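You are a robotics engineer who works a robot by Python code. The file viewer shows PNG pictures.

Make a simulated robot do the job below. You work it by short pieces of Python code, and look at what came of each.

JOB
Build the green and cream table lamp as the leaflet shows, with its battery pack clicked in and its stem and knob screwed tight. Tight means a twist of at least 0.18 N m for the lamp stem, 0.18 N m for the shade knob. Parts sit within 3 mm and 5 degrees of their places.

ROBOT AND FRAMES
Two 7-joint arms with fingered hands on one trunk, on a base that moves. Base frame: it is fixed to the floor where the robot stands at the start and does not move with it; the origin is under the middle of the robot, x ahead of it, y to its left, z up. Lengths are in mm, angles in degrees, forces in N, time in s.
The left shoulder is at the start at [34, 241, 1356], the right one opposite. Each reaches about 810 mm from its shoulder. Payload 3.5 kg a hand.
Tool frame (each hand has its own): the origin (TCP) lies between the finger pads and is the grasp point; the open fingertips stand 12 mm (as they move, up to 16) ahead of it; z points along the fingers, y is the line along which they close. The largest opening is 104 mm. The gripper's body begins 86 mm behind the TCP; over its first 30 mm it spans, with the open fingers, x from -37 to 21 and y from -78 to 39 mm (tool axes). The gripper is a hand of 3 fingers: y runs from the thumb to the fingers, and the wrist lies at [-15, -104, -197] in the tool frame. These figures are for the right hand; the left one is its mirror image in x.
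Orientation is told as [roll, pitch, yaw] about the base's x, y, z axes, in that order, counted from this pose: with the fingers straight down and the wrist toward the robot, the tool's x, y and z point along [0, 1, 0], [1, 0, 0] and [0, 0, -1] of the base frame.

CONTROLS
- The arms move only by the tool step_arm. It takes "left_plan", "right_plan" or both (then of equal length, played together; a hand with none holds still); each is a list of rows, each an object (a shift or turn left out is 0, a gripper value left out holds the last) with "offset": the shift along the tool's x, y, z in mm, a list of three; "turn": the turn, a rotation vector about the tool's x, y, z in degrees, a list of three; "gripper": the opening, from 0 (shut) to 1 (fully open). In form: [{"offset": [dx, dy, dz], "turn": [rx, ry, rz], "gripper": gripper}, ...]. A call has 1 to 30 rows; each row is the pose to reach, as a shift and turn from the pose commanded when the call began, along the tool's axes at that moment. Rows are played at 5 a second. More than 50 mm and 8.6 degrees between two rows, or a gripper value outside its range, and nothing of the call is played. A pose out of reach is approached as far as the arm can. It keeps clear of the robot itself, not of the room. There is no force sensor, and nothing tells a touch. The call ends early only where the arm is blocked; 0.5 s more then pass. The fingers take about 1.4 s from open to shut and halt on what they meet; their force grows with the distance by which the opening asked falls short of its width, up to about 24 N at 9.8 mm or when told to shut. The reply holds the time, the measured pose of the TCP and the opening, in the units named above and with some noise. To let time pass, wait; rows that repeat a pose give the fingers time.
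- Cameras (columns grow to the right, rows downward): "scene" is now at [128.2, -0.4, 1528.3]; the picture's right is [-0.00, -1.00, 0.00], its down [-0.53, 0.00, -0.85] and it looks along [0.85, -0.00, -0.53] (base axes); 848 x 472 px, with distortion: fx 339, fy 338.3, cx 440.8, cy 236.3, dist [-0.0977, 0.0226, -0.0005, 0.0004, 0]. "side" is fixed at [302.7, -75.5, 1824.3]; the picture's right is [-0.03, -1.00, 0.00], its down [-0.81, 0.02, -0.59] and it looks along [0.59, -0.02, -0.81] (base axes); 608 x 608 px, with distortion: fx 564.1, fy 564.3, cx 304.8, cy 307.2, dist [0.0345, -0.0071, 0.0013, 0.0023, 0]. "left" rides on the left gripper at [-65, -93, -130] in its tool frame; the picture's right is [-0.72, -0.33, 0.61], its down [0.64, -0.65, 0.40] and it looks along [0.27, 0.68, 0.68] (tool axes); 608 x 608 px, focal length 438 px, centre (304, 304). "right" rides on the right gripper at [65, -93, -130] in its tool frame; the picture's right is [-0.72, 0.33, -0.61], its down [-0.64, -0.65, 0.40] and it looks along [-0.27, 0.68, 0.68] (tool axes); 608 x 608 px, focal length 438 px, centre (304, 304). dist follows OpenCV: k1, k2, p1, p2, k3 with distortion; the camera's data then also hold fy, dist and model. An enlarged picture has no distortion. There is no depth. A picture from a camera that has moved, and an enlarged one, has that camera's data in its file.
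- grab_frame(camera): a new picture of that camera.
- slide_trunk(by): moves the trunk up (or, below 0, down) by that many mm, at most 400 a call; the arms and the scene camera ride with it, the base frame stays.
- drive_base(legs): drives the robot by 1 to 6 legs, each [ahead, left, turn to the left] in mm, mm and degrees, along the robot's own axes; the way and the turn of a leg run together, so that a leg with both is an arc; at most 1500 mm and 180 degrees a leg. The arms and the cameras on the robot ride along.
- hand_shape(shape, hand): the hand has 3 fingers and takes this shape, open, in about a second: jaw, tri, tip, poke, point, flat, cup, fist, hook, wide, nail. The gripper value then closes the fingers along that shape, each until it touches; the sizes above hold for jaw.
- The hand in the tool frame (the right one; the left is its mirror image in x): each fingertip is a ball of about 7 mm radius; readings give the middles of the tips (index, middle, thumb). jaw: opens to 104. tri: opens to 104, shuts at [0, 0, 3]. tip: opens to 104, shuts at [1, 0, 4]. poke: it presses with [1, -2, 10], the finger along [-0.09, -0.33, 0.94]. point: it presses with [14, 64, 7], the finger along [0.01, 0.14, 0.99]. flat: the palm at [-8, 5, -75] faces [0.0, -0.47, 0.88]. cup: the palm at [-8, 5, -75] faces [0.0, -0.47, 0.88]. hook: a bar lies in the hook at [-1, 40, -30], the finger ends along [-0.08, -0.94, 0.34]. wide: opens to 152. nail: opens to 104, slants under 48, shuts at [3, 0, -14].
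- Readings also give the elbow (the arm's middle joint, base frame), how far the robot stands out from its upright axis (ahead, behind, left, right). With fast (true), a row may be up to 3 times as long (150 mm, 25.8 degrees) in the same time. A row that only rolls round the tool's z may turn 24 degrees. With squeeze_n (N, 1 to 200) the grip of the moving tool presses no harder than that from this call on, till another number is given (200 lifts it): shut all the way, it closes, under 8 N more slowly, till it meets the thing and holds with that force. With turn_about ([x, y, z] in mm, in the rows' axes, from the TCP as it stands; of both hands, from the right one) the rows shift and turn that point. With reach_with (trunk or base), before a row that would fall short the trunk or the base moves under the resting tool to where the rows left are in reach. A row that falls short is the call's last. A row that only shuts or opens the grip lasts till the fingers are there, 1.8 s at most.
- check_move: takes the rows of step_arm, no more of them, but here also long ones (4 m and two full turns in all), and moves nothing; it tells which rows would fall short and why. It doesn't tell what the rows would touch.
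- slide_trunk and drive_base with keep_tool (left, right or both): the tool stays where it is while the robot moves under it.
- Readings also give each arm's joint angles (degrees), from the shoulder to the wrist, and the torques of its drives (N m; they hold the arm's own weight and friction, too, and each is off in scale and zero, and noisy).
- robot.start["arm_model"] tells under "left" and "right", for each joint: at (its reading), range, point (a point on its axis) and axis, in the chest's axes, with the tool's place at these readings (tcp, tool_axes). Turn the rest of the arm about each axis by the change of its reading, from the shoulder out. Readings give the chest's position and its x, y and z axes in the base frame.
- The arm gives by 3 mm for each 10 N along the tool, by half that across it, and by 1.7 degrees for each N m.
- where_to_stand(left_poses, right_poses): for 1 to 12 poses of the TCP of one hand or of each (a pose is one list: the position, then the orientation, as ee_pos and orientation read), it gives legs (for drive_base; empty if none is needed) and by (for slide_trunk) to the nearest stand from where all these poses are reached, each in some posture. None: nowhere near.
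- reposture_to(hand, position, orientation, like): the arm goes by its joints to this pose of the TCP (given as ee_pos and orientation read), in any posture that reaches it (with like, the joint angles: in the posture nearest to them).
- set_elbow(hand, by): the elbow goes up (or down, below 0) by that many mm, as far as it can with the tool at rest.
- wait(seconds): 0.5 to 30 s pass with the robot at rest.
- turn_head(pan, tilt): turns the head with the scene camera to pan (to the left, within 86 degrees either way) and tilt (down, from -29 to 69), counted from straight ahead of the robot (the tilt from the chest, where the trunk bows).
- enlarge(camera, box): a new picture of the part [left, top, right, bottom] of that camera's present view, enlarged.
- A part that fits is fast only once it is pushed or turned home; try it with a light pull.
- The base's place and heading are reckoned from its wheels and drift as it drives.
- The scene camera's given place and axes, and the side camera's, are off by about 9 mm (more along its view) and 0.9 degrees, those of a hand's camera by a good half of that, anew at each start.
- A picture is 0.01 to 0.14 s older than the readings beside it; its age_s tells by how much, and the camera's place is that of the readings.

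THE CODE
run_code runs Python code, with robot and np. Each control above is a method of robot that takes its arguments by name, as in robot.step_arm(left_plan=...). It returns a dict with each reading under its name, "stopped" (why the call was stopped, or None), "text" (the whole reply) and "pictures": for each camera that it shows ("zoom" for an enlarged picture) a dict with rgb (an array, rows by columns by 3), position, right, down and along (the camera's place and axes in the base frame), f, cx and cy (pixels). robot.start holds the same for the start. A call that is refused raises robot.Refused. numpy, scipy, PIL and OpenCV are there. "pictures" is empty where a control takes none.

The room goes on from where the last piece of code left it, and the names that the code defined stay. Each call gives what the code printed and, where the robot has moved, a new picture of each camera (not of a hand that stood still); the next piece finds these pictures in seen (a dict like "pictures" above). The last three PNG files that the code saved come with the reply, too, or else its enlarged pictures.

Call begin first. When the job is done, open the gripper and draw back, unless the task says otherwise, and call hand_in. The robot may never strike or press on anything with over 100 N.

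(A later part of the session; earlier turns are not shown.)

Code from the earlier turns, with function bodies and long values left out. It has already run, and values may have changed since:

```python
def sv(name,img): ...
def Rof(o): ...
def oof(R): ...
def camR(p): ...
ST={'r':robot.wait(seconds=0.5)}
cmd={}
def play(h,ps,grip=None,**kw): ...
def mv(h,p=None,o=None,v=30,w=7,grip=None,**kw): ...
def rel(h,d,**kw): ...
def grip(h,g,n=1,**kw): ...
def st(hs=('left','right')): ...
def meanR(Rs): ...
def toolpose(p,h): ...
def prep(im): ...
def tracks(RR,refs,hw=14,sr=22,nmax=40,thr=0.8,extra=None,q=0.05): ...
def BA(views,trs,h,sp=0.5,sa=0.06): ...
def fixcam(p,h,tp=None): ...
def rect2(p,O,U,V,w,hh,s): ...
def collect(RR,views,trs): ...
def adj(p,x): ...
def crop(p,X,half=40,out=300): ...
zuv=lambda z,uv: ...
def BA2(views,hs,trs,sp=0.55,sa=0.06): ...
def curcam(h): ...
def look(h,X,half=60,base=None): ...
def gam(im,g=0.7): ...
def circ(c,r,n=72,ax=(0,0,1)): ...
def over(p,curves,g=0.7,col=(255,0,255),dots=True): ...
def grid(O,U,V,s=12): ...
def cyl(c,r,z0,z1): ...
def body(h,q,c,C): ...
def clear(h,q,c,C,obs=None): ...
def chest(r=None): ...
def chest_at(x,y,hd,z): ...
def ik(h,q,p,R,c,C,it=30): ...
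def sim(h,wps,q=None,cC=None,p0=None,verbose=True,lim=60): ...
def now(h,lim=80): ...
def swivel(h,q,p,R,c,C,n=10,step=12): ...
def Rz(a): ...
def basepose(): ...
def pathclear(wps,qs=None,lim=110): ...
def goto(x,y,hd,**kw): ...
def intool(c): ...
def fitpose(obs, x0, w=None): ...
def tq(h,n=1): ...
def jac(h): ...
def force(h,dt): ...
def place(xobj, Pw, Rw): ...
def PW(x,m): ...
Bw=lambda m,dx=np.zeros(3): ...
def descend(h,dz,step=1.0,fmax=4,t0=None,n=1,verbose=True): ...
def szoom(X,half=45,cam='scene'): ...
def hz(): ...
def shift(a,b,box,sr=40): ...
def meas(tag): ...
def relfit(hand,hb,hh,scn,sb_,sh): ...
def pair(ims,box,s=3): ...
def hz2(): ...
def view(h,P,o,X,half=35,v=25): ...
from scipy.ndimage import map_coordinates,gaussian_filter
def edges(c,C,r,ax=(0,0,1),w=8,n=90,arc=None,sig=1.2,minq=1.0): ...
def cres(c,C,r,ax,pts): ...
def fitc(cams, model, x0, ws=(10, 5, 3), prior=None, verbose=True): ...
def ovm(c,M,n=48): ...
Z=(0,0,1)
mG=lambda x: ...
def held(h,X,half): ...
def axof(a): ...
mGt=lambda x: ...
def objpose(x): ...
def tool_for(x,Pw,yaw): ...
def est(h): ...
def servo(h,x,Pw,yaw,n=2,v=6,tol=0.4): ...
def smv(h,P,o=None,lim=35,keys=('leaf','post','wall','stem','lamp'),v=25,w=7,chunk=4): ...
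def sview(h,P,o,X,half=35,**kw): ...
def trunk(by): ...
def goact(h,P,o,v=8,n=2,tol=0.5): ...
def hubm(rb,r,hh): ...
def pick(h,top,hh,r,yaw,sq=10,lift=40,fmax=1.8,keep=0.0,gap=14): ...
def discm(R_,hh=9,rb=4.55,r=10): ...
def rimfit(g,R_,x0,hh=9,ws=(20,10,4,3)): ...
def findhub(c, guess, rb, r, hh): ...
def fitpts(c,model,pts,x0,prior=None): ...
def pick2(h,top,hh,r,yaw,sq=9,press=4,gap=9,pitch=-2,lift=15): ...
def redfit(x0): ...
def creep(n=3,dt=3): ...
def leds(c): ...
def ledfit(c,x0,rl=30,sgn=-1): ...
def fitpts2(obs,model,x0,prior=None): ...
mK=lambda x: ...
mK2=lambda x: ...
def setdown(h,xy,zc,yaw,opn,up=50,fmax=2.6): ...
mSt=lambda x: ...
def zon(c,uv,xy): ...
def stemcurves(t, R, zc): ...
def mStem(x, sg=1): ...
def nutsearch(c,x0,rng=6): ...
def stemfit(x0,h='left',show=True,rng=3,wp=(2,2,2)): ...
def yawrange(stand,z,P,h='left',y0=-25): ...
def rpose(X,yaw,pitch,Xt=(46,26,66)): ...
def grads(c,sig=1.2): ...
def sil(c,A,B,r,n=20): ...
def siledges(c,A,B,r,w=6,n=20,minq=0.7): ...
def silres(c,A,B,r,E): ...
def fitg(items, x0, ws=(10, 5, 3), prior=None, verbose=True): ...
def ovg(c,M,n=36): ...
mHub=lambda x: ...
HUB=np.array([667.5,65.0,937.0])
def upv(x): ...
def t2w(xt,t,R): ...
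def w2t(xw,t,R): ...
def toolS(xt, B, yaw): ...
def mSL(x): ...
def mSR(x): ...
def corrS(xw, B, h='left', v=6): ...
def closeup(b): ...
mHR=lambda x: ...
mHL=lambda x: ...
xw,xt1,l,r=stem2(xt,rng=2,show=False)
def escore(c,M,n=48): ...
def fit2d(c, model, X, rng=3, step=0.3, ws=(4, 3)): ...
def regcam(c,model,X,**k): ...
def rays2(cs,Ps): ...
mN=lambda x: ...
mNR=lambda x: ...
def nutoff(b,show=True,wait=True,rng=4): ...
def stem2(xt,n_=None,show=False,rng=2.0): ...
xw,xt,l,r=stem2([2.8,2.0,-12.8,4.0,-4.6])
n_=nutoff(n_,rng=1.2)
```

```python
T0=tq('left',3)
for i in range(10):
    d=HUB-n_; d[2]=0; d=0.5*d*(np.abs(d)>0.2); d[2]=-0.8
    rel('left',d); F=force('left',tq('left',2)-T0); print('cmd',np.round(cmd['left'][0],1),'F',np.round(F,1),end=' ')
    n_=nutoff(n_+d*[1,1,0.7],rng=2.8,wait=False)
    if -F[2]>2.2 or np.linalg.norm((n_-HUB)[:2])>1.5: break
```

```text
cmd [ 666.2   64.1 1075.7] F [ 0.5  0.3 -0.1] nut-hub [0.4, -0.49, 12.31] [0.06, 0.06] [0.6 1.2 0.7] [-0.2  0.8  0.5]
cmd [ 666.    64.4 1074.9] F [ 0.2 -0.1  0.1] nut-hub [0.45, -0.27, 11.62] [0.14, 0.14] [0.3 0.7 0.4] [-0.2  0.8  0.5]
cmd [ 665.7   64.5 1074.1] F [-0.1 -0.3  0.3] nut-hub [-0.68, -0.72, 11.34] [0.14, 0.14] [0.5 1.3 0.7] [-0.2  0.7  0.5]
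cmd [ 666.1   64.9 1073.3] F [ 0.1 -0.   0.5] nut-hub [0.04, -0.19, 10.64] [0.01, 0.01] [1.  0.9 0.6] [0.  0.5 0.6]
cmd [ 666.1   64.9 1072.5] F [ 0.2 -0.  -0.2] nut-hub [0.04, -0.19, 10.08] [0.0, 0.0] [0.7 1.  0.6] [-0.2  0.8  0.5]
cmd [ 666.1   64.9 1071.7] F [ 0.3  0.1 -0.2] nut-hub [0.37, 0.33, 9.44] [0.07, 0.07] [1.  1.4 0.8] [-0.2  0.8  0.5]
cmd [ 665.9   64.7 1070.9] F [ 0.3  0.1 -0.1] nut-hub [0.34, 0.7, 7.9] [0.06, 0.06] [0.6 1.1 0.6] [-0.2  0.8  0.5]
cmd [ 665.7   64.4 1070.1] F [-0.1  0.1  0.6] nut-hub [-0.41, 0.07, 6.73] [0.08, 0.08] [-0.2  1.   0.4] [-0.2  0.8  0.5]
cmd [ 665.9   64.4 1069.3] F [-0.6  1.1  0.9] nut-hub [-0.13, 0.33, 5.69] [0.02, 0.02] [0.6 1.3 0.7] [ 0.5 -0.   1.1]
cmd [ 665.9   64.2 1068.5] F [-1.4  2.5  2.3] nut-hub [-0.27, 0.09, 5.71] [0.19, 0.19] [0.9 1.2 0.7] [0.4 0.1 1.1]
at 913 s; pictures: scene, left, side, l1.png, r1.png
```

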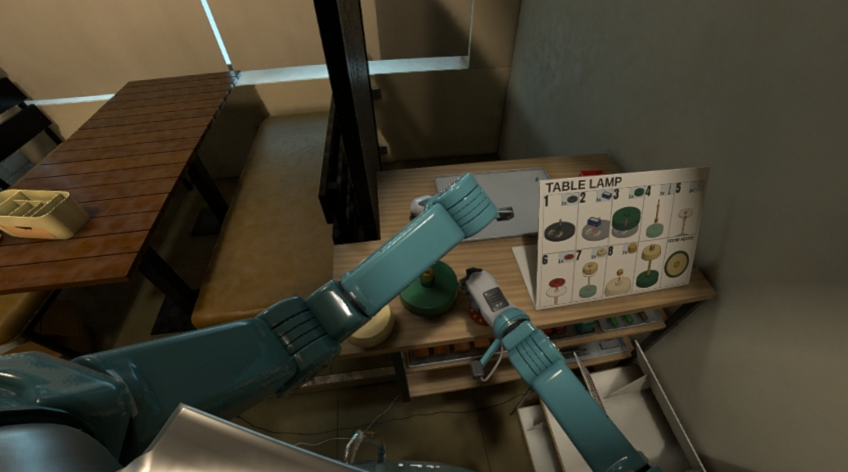

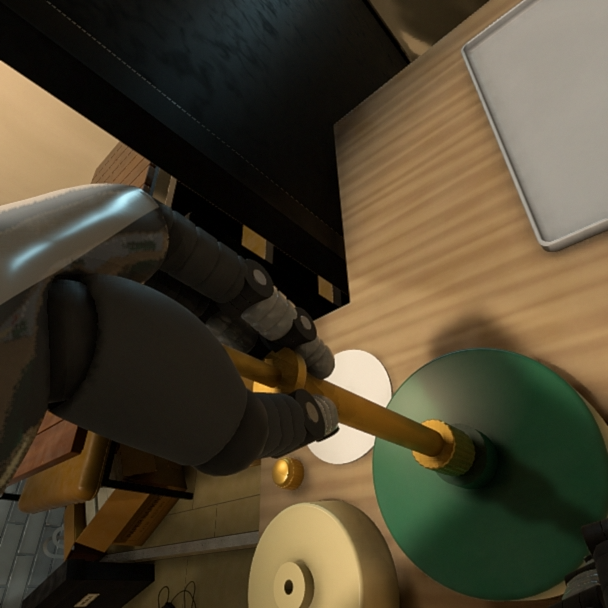

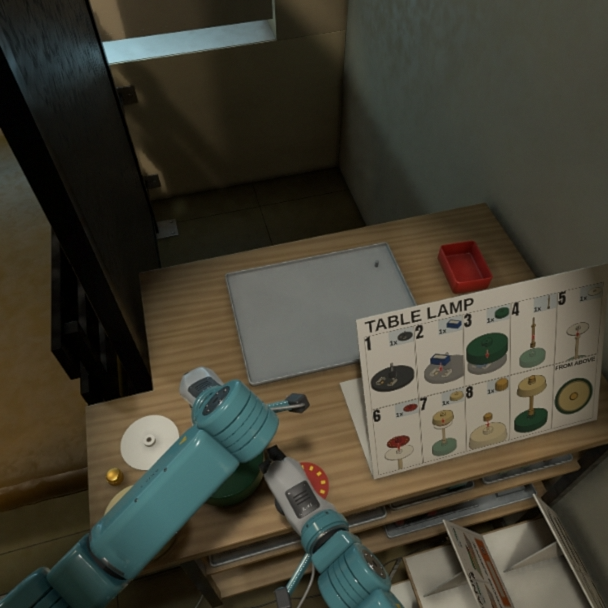

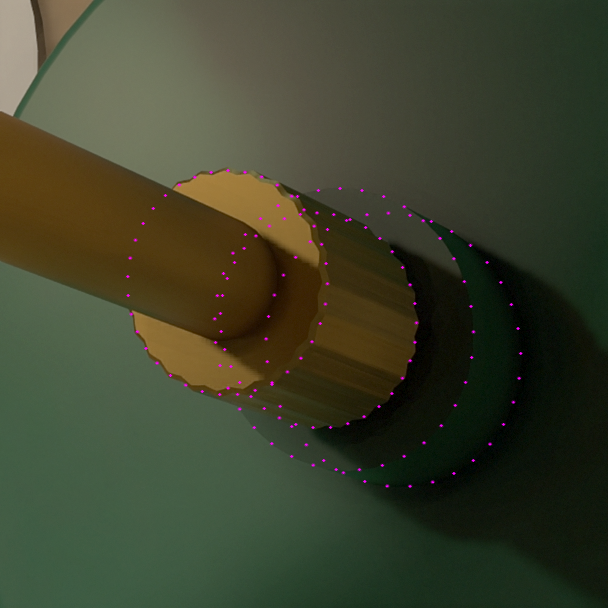

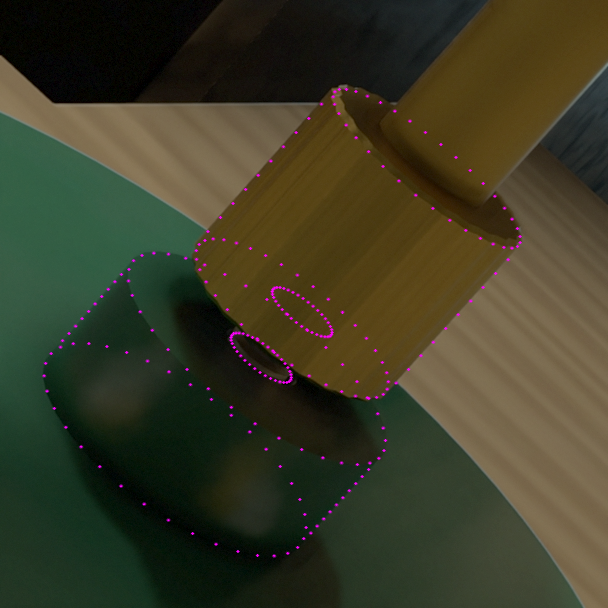

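```python
def wrench(h,dt,pt=None):
    J=jac(h); W=np.array([.15,.15,.1,.1,.04,.04,.03]); A=np.vstack([J.T/W[:,None]]); w=np.linalg.lstsq(A,dt/W,rcond=None)[0]; return w
d_=tq('left',6)-T0; print(np.round(d_,2),np.round(wrench('left',d_),2))
np.set_printoptions(precision=2,suppress=True)
J=jac('left'); W=np.array([.15,.15,.1,.1,.04,.04,.03]); A=J.T/W[:,None]; print('sd',np.sqrt(np.diag(np.linalg.inv(A.T@A))))
xw,xt,l,r=stem2(xt,show=True)
print(ST['r']['left_opening'],ST['r']['left_fingertips'],wrench('left',d_))
```

```text
[ 0.1  1.   0.4  0.  -0.5 -0.5 -0.1] [-1.5  2.6  1.6 -0.  -0.1 -0. ]
sd [0.6  0.5  0.29 0.11 0.12 0.09]
fit [2.28, 1.22, -12.86, 3.38, -3.69] n [[61, 62, 40]] med 0.47
 nut bottom in tool [ -6.65  -6.96 125.61]
world [666.25, 64.55, 941.55, -0.01, 0.24] tool [2.42, 1.68, -12.51, 3.43, -3.49]
5.2 [[-9.2, 7.4, 4.0], [9.4, 10.8, 4.0], [0.3, -11.4, 3.3]] [-1.52  2.58  1.6  -0.01 -0.09 -0.02]
at 915 s; pictures: scene, side, l2.png, r2.png
```

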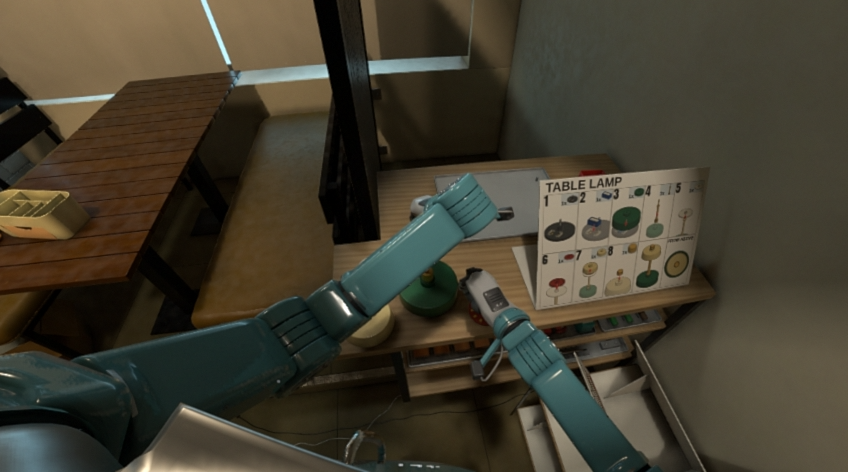

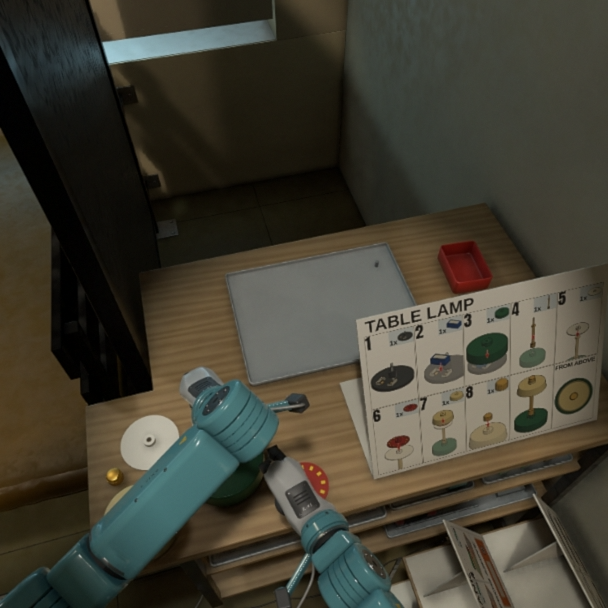

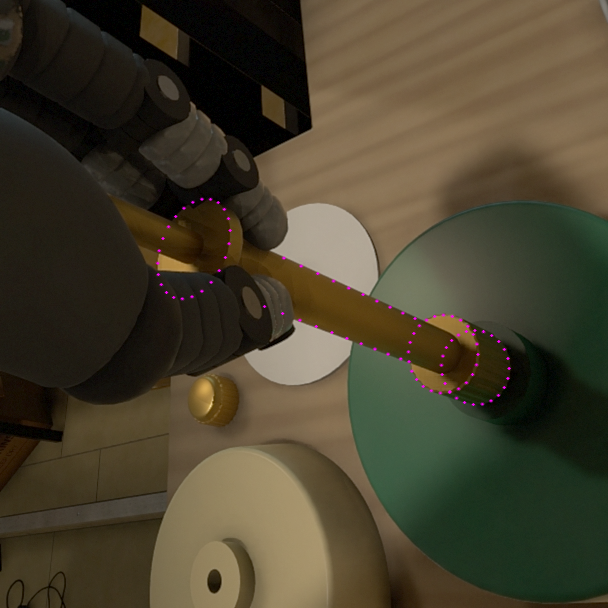

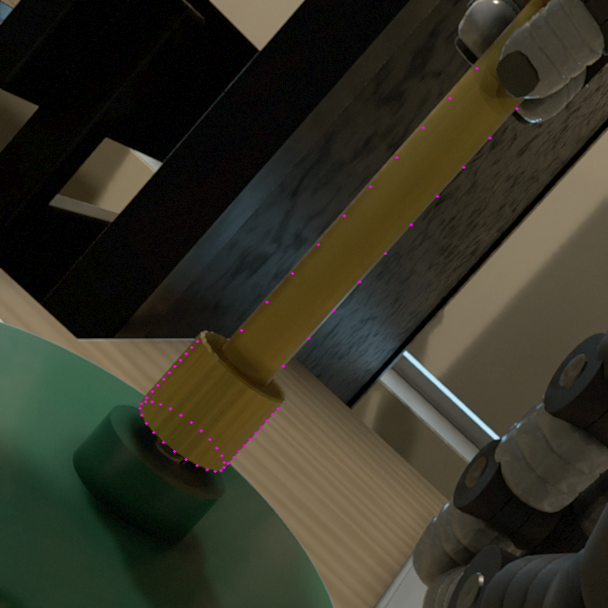

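```python
rel('left',[0.5,-0.8,-0.6]); print(wrench('left',tq('left',4)-T0))
rb0=look('right',HUB+[0,0,-5],80)
def turnax(h,ang,axis,dz=0,step=5,**kw):
    p,R=cmd[h]; n=int(np.ceil(abs(ang)/step)); A=np.r_[axis[:2],0]
    ps=[(A+Rz(ang*i/n)@(p-A)+[0,0,dz*i/n],Rz(ang*i/n)@R) for i in range(1,n+1)]
    return play(h,ps,**kw)
def cmdaxis(h,xt):
    # vertical line through the grip point, in commanded coordinates
    p,R=cmd[h]; return (p+R@np.array([1.0,0.5,3.3]))[:2]
AX=HUB[:2]+ (cmd['left'][0]-est('left')[0])[:2]*0.5+[-0.5,-0.4]; print('AX',AX,cmd['left'][0],est('left')[0])
for i in range(3):
    turnax('left',-20,AX,dz=-0.1); n_=nutoff(n_,rng=2)
    print(oof(cmd['left'][1]),cmd['left'][0],est('left')[0],ST['r']['left_opening'],ST['r']['left_fingertips'])
    rb=look('right',HUB+[0,0,-5],80)
sv('r2.png',gam(rb['rgb']))
```

```text
[-0.51  2.28  0.23 -0.02 -0.01  0.03]
AX [666.67  65.  ] [ 666.44   63.41 1067.91] [ 667.09   62.6  1067.54]
nut-hub [-0.13, 0.25, 5.29] [0.01, 0.01] [1.2 1.  0.8] [ 0.5 -0.1  1.1]
[ 3.72 -3.07 14.89] [ 665.91   63.59 1067.81] [ 666.51   62.2  1067.4 ] 5.5 [[-9.2, 7.4, 4.0], [9.4, 10.8, 4.0], [0.3, -11.4, 3.3]]
nut-hub [-0.13, 0.25, 5.29] [0.0, 0.0] [0.7 0.8 0.5] [ 0.5 -0.2  1.1]
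[ 3.72 -3.07 -5.11] [ 665.47   63.93 1067.71] [ 666.15   63.04 1067.37] 5.5 [[-9.2, 7.4, 4.0], [9.4, 10.8, 4.0], [0.3, -11.4, 3.3]]
nut-hub [-0.13, 0.25, 5.29] [0.0, 0.0] [ 0.9 -0.2  0.5] [ 0.5 -0.1  1. ]
[  3.72  -3.07 -25.11] [ 665.17   64.41 1067.61] [ 665.65   64.03 1066.98] 5.6 [[-9.2, 7.4, 4.0], [9.4, 10.8, 4.0], [0.3, -11.4, 3.3]]
at 922 s; pictures: scene, left, side, l1.png, r1.png, r2.png
```

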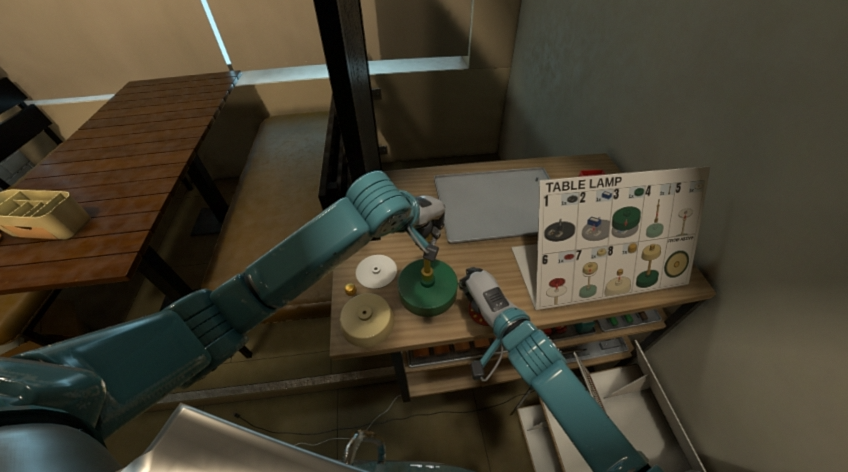

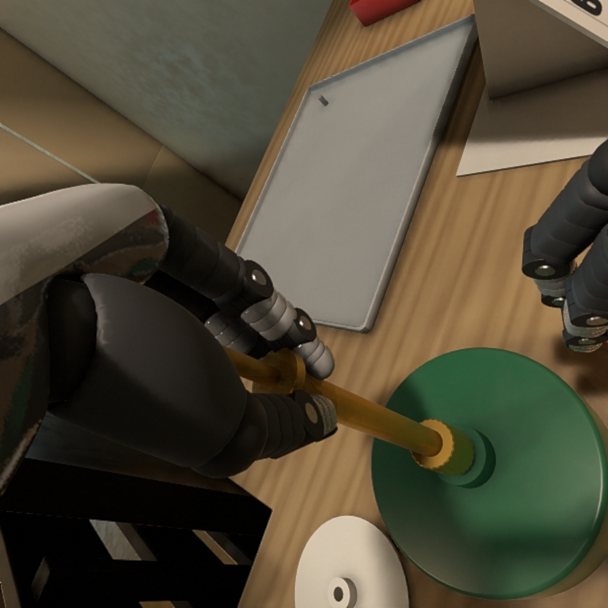

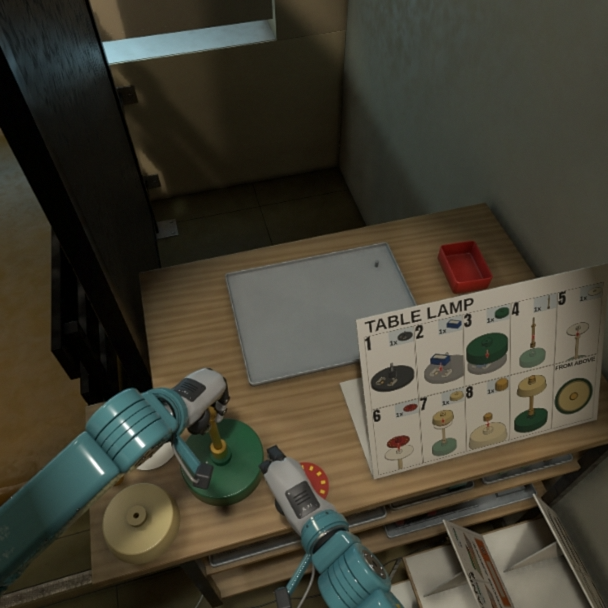

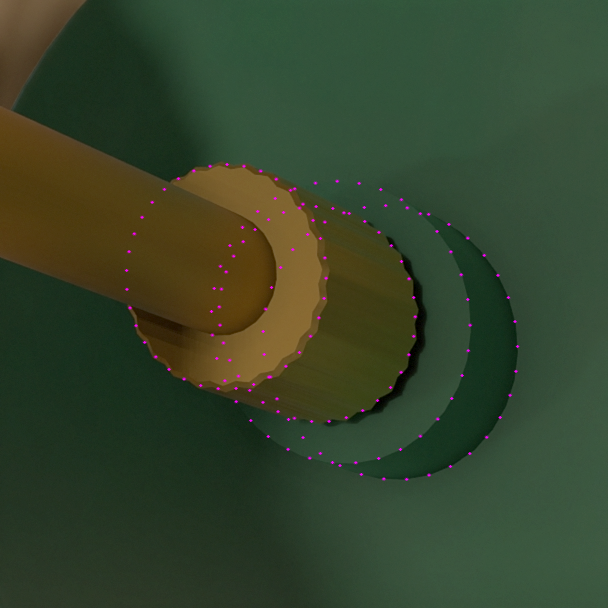

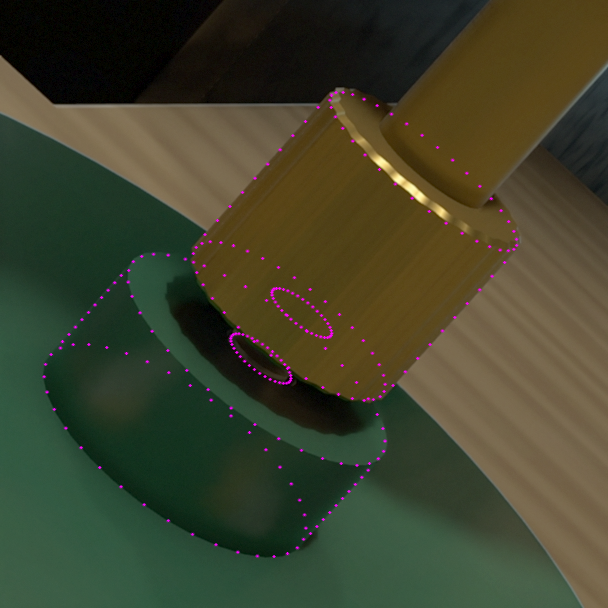

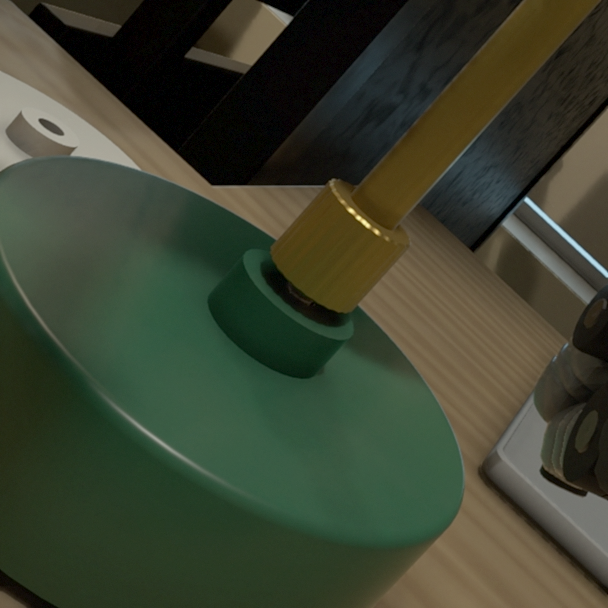

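```python
def fit2d(c,model,X,rng=3,step=0.3,ws=(4,3)):
    X=np.array(X,float); d=X-c['position']; d/=np.linalg.norm(d); e1=np.cross(d,Z); e1/=np.linalg.norm(e1); e2=np.cross(e1,d)
    g=np.arange(-rng,rng+1e-6,step); s,a,b=max((escore(c,model(X+a*e1+b*e2)),a,b) for a in g for b in g)
    y=fitg([(c,lambda y:model(X+(y[0]-10)*e1+(y[1]-10)*e2))],[a+10,b+10],ws=ws,verbose=False)-10
    return X+y[0]*e1+y[1]*e2
def gapR(g0,show=True):
    # nut height above the hub from the right camera alone, with the nut on the axis
    rz,s2=regcam(look('right',HUB+[0,0,7],34),mHR,HUB,rng=2.4)
    Y=fit2d(rz,mNR,HUB+[0,0,g0],rng=1.5,step=0.3); o=rz['position']; d=Y-o
    t=((HUB-o)[:2]@d[:2])/(d[:2]@d[:2]); P=o+t*d
    if show: a_=mNR(Y);b_=mHR(HUB); sv('r1.png',ovg(rz,(a_[0]+b_[0],a_[1]+b_[1])))
    print('gap %.2f lat %.2f'%(P[2]-HUB[2],np.linalg.norm((P-HUB)[:2])),'reg',np.round(s2,1)); return P[2]-HUB[2]
g=gapR(5.3); g=gapR(g)
turnax('left',-65,AX,dz=-0.3); robot.wait(seconds=0.5); g=gapR(g); g=gapR(g); st(('left',)); print(now('left'),est('left')[0])
```

```text
gap 5.16 lat 0.27 reg [ 0.5 -0.1  1. ]
gap 5.14 lat 0.27 reg [ 0.5 -0.1  1. ]
gap 5.28 lat 0.29 reg [ 0.5 -0.   1.1]
gap 4.95 lat 0.28 reg [ 0.5 -0.   1.1]
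left [ 665.6   64.4 1067.9] [  3.7  -3.1 -90.2] open 6.3 q [ 46.   29.  -43.   73.6  79.1 -70.1 -59.7] elb [ 427.6  327.8 1251.2] err [ 0.1  -1.71  0.59]
base [137.9, 4.4, -10.0] chest [142.0, 1.6, 1429.6] out [551.0, 240.0, 446.0, 319.0] t 925.1
{} [ 665.93   65.34 1067.44]
at 926 s; pictures: scene, left, side, r1.png
```

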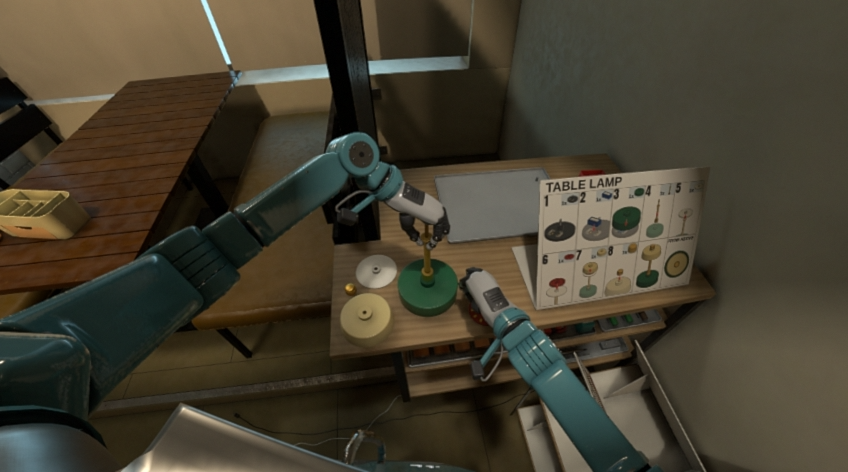

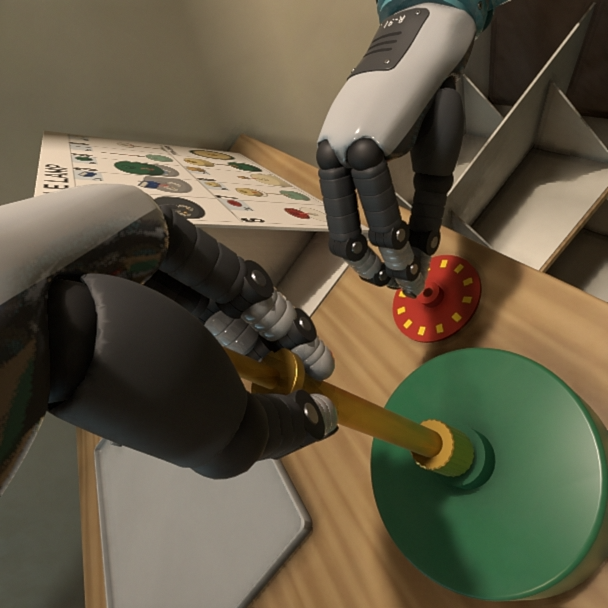

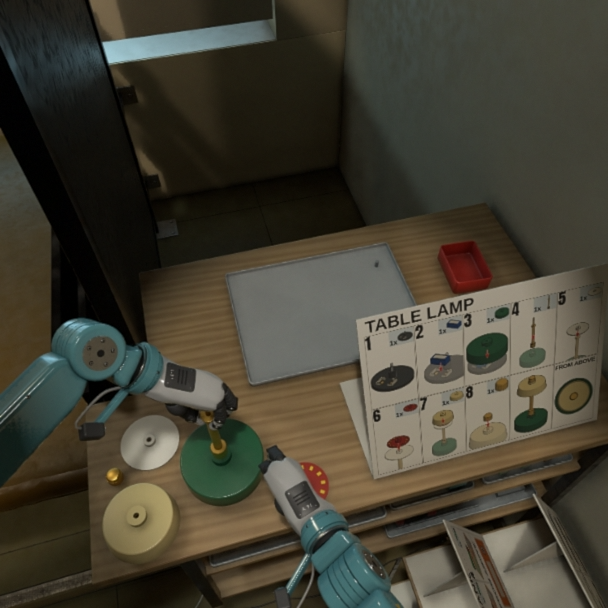

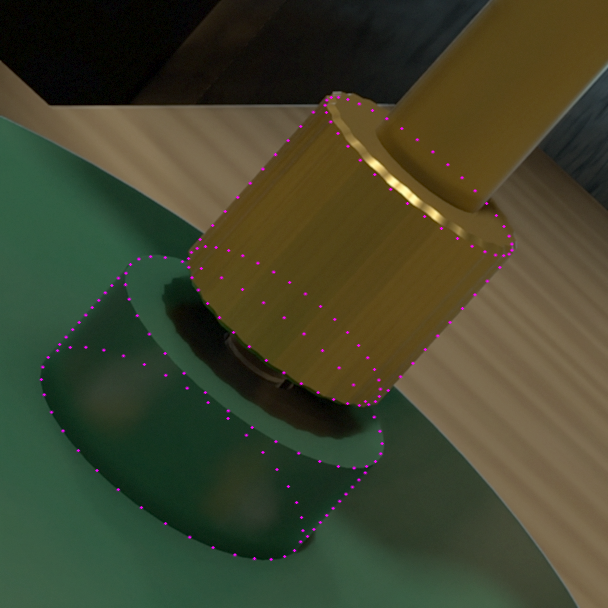

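```python
T1=tq('left',4); ra=look('right',HUB+[0,0,7],34)
rel('left',[0,0,1.0]); print(wrench('left',tq('left',3)-T1)); 
rel('left',[0,0,1.0]); print(wrench('left',tq('left',3)-T1)); g=gapR(g)
rel('left',[0,0,-2.0]); print(wrench('left',tq('left',3)-T1)); g=gapR(g)
```

```text
[-0.99  0.67  1.69 -0.01 -0.12  0.09]
[-1.71  0.95  4.8   0.01 -0.26  0.2 ]
gap 4.93 lat 0.30 reg [ 0.4 -0.2  0.7]
[ 0.15 -0.32  0.98  0.15  0.01  0.04]
gap 4.92 lat 0.31 reg [0.4 0.  1.1]
at 932 s; pictures: scene, side, r1.png
```

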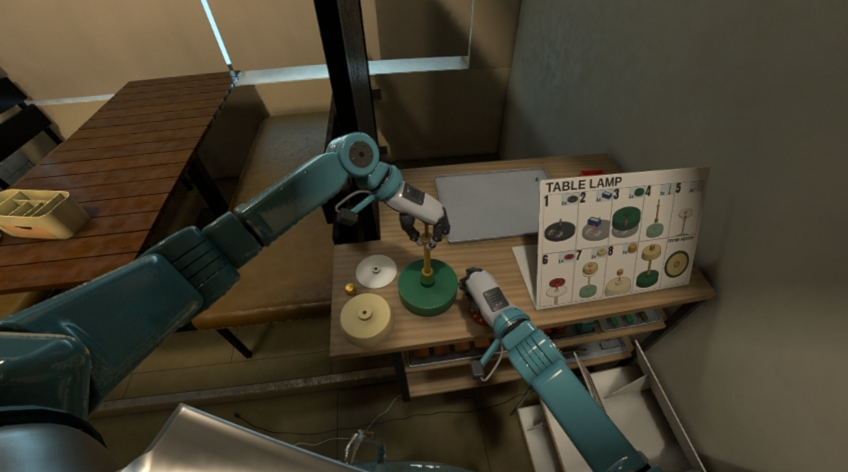

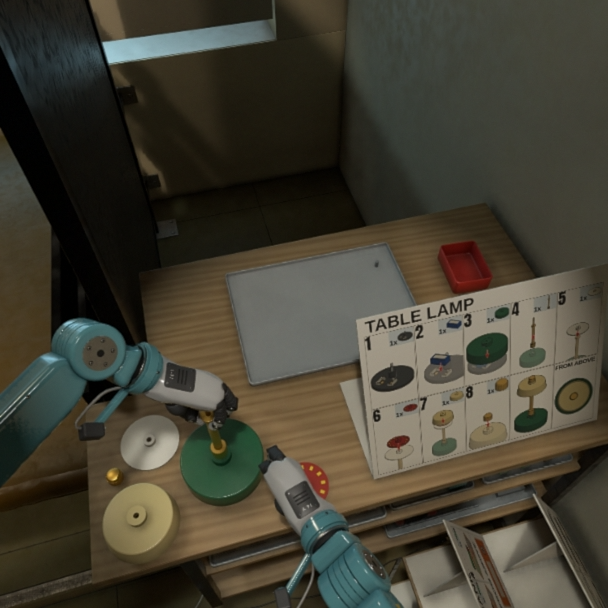

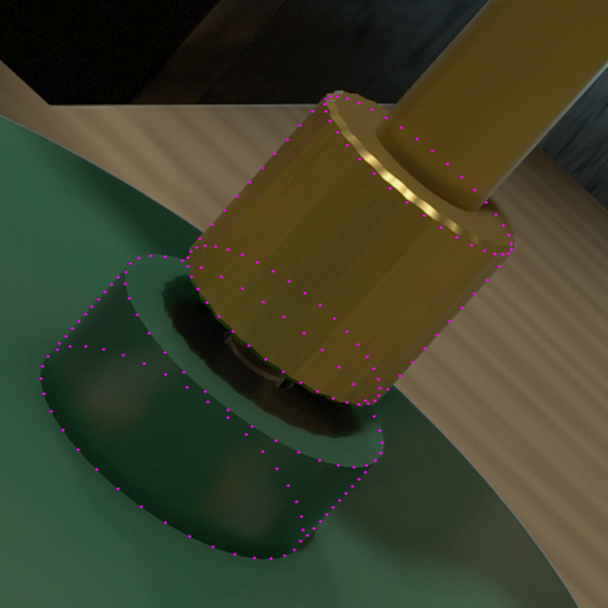

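```python
grip('left',0.14); grip('left',0.36); g=gapR(g)
def stemintool(g):
    c=held('left',[0,0,35],80); t,R=cmd['left']
    zc=t[2]-(HUB[2]+g+139)
    x0=np.array([0,0.8,zc,0,0.])
    def m(x):
        u=axof(x[3:5]); b=x[:3]-139*u; return ([(x[:3],11.95,u,None),(b+23*u,12.7,u,None),(b+0.3*u,12.8,u,'near')],[(b+45*u,b+110*u,6.6)])
    Y=fit2d(c,lambda X:m(np.r_[X,0,0]),x0[:3],rng=3,step=0.5)
    x=fitg([(c,m)],np.r_[Y,0.01,0.01],ws=(5,3,3),prior=lambda y:[(y[2]-zc)*3,y[3]*4,y[4]*4],verbose=False)
    sv('c.png',ovg(c,m(x),24)); return x
ZG=lambda g:HUB[2]+g+139-13.5
def gpose(yaw,g,cor=(0,0)):
    R=Rof([0,0,yaw]); return np.array([AX[0]+cor[0],AX[1]+cor[1],ZG(g)])-R@np.array([0,0.8,0]),R
TAB={}
for yaw in (-95,-60,-25,10,40):
    mv('left',*gpose(yaw,g),w=7); robot.wait(seconds=0.5)
    x=stemintool(g); e=cmd['left'][1]@(x[:3]-[0,0.8,x[2]]); TAB[yaw]=e[:2]; print(yaw,np.round(x,2),'world corr',e[:2],now('left'),np.round(ST['r']['left_joint angles']))
```

```text
gap 4.92 lat 0.31 reg [0.4 0.  1.1]
-95 [ -0.11  -0.37 -14.41  -0.38   0.04] world corr [-0.01  1.17] {'post': (75, 'wr')} [ 51.  25. -45.  65.  80. -76. -64.]
-60 [ -0.23  -0.46 -14.28  -0.14   0.31] world corr [-0.83  0.98] {} [ 41.  31. -43.  87.  59. -64. -18.]
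-25 [ -0.17   0.73 -13.51  -0.09   0.08] world corr [-0.13 -0.13] {} [ 35.  28. -42.  98.  26. -72.  28.]
10 [  0.16  -0.18 -13.42  -0.21   0.03] world corr [-0.99 -0.01] {} [ 34.  16. -41.  96.   2. -92.  58.]
40 [ -0.36  -0.08 -12.91   0.08   0.19] world corr [-0.44 -0.84] {} [  37.    6.  -40.   85.  -11. -106.   79.]
at 943 s; pictures: scene, left, side, r1.png, c.png
```

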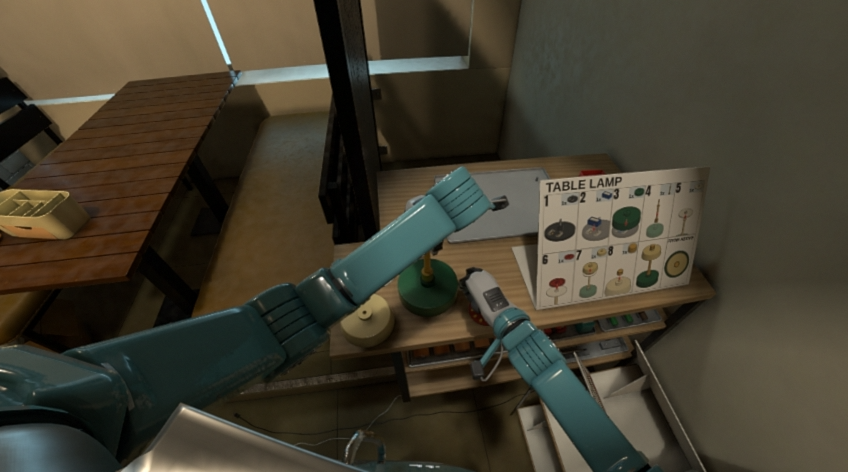

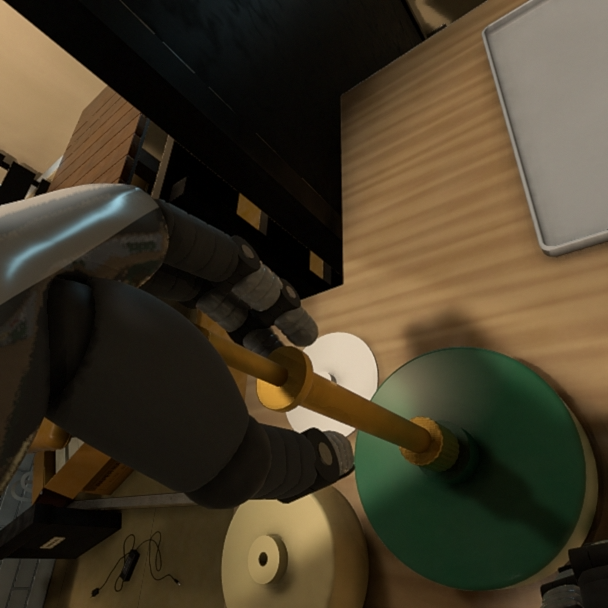

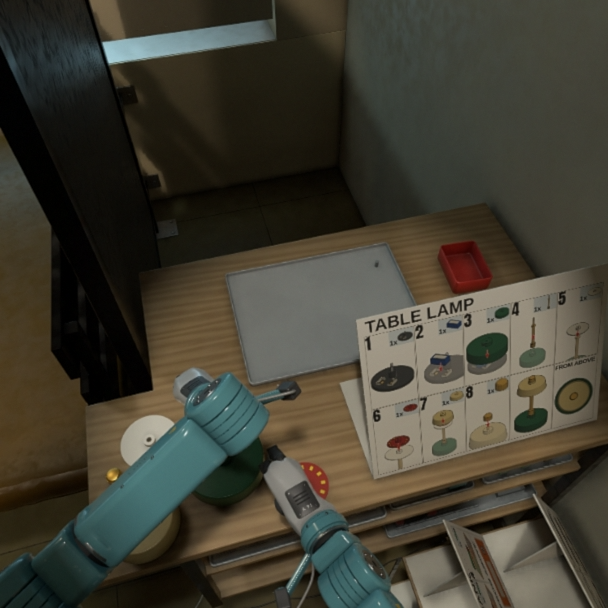

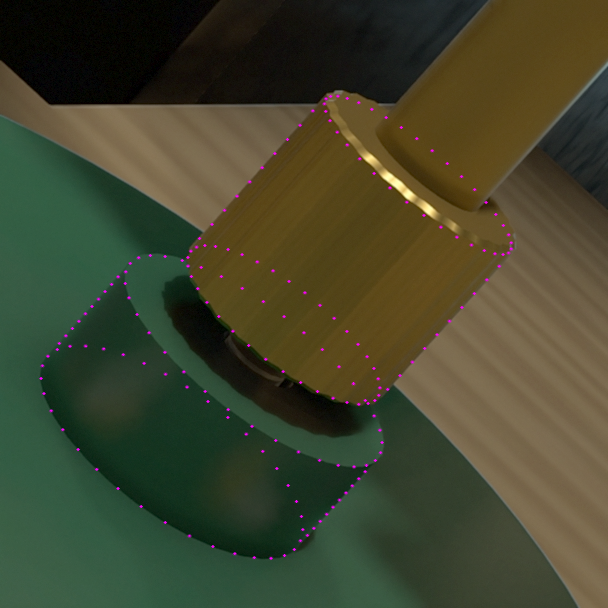

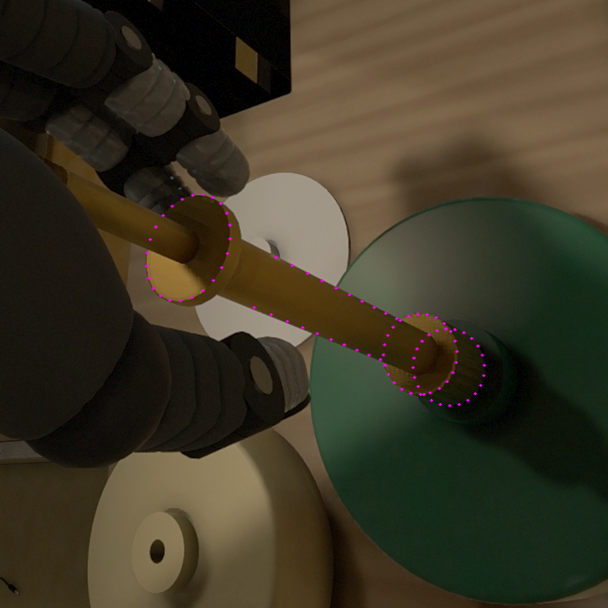

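```python
AX=AX+[-0.4,0.2]
def arc(h,y0,y1,g0,g1,fn,step=6.75,**kw):
    n=max(1,int(np.ceil(abs(y1-y0)/step-1e-6))); return play(h,[fn(y0+(y1-y0)*i/n,g0+(g1-g0)*i/n) for i in range(1,n+1)],**kw)
PITCH=1.25; TOT=125
def stroke(g,sq=6,y0=40,y1=-95,back=True):
    global TOT
    grip('left',0.0,n=2,squeeze_n=sq); o=ST['r']['left_opening']
    g1=g-PITCH*(y0-y1)/360
    arc('left',y0,y1,g,g1,gpose); TOT+=y0-y1
    if ST['fail']: raise RuntimeError('short')
    grip('left',0.36); print('tot',TOT,'open',o,end=' '); g2=gapR(g1)
    if back:
        arc('left',y1,y0,g2,g2,gpose,step=8.4)
        if ST['fail']: raise RuntimeError('short')
    return g2
mv('left',*gpose(40,g))
for i in range(3): g=stroke(g)
st()
```

```text
tot 260 open 4.8 gap 4.52 lat 0.21 reg [ 0.2 -0.2  0.2]
tot 395 open 5.8 gap 4.46 lat 0.31 reg [-0.2  0.2 -0.2]
tot 530 open 7.3 gap 3.63 lat 0.25 reg [-0.   0.1  0. ]
left [ 667.6   64.4 1064.8] [ 0.2 -0.1 40. ] open 36.5 q [  39.4    8.4  -44.9   84.8   -5.9 -106.5   83.8] elb [ 408.   223.8 1207.2] err [ 1.94 -0.29 -1.33]
right [620.8 -19.6 981.4] [ -0.2 -39.8  28.4] open 0.0 q [ 14.2   4.8 -43.3  73.8 -15.1  -4.2  28. ] elb [ 209.8 -259.3 1138.2] err [-1.6  -1.72 -2.39]
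base [137.9, 4.4, -10.0] chest [142.3, 1.4, 1431.0] out [559.0, 240.0, 336.0, 319.0] t 977.9
at 978 s; pictures: scene, side, r1.png
```

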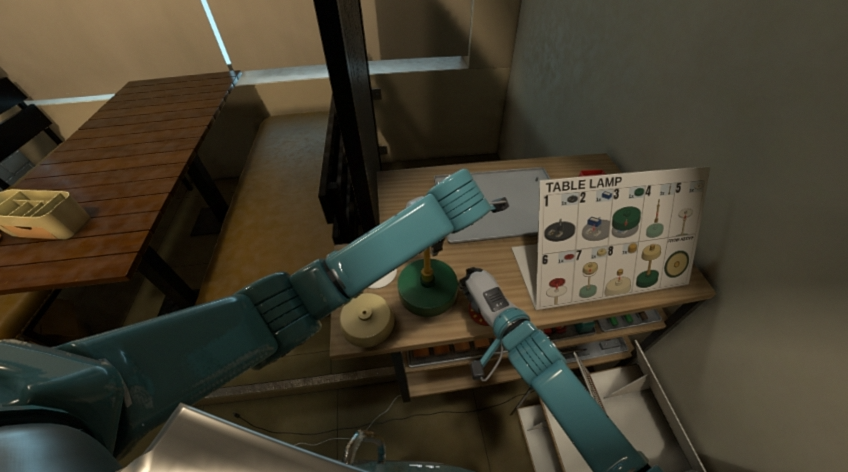

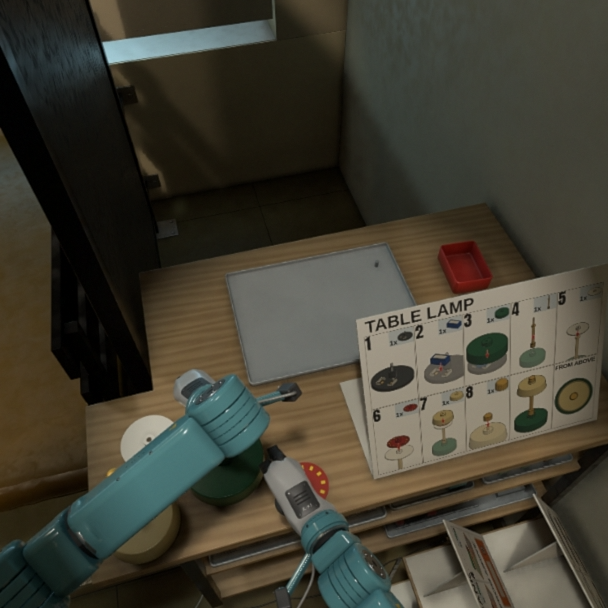

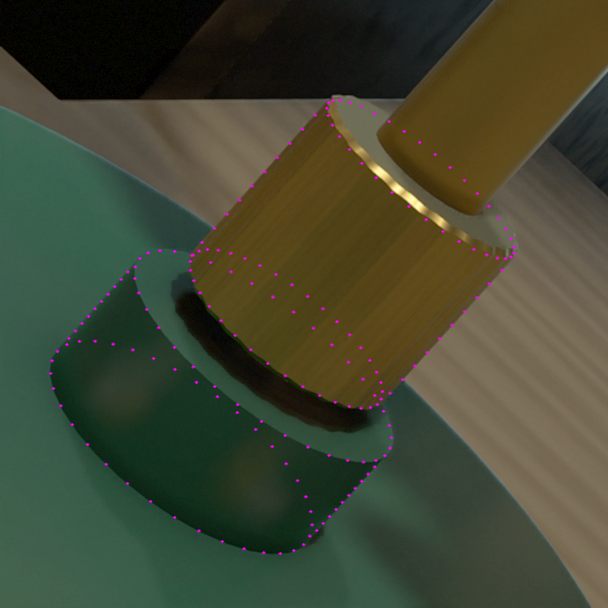

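```python
for i in range(5):
    g=stroke(g); print('   ',np.round(ST['r']['left_joint angles']))
    if g<1.3: break
```

```text
tot 665 open 6.4 gap 3.15 lat 0.30 reg [-0.3  0.6 -0. ]
    [  40.    9.  -46.   84.   -5. -107.   84.]
tot 800 open 6.7 gap 2.70 lat 0.26 reg [0.  0.3 0.4]
    [  42.   10.  -49.   84.   -1. -107.   87.]
tot 935 open 6.8 gap 2.26 lat 0.30 reg [-0.1  0.5  0.4]
    [  43.   11.  -50.   84.    0. -106.   88.]
tot 1070 open 7.9 gap 1.84 lat 0.24 reg [-0.2  0.5  0. ]
    [  44.   12.  -53.   85.    3. -106.   91.]
tot 1205 open 5.7 gap 1.41 lat 0.31 reg [-0.   0.1  0.2]
    [  45.   13.  -55.   84.    5. -106.   93.]
at 1036 s; pictures: scene, side, r1.png
```

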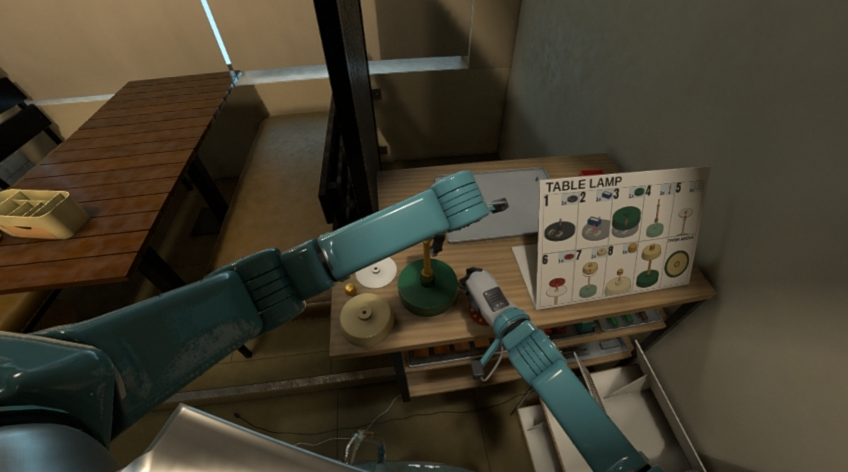

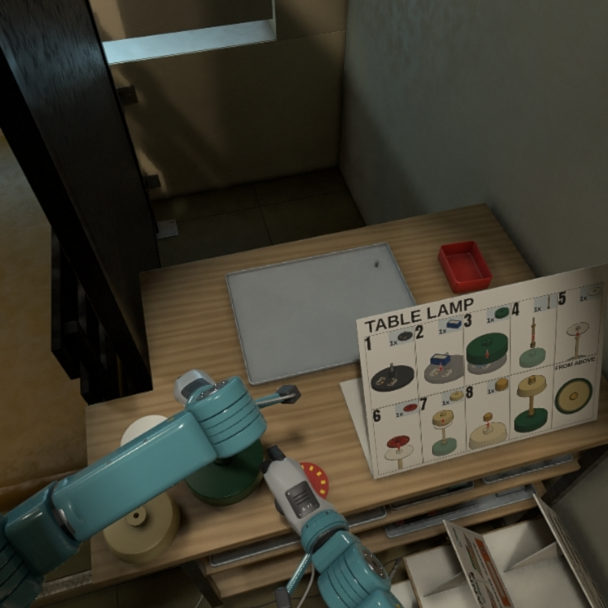

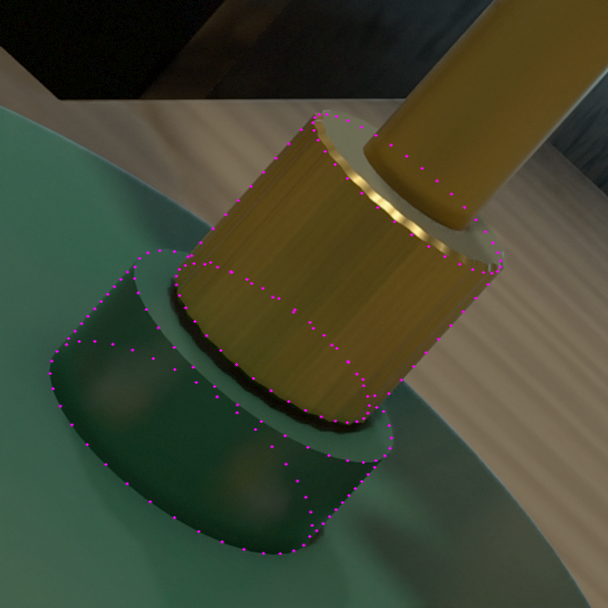

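```python
for i in range(2):
    g=stroke(g,sq=5); print('   ',np.round(ST['r']['left_joint angles']))
sv('r2.png',gam(look('right',HUB+[0,0,-20],100)['rgb']))
```

```text
tot 1340 open 7.1 gap 1.00 lat 0.29 reg [-0.1  0.5  0.2]
    [  46.   14.  -57.   84.    7. -106.   94.]
tot 1475 open 4.6 gap 0.69 lat 0.21 reg [-0.3  0.4 -0.2]
    [  49.   16.  -61.   85.   11. -105.   97.]
at 1059 s; pictures: scene, side, r1.png, r2.png
```

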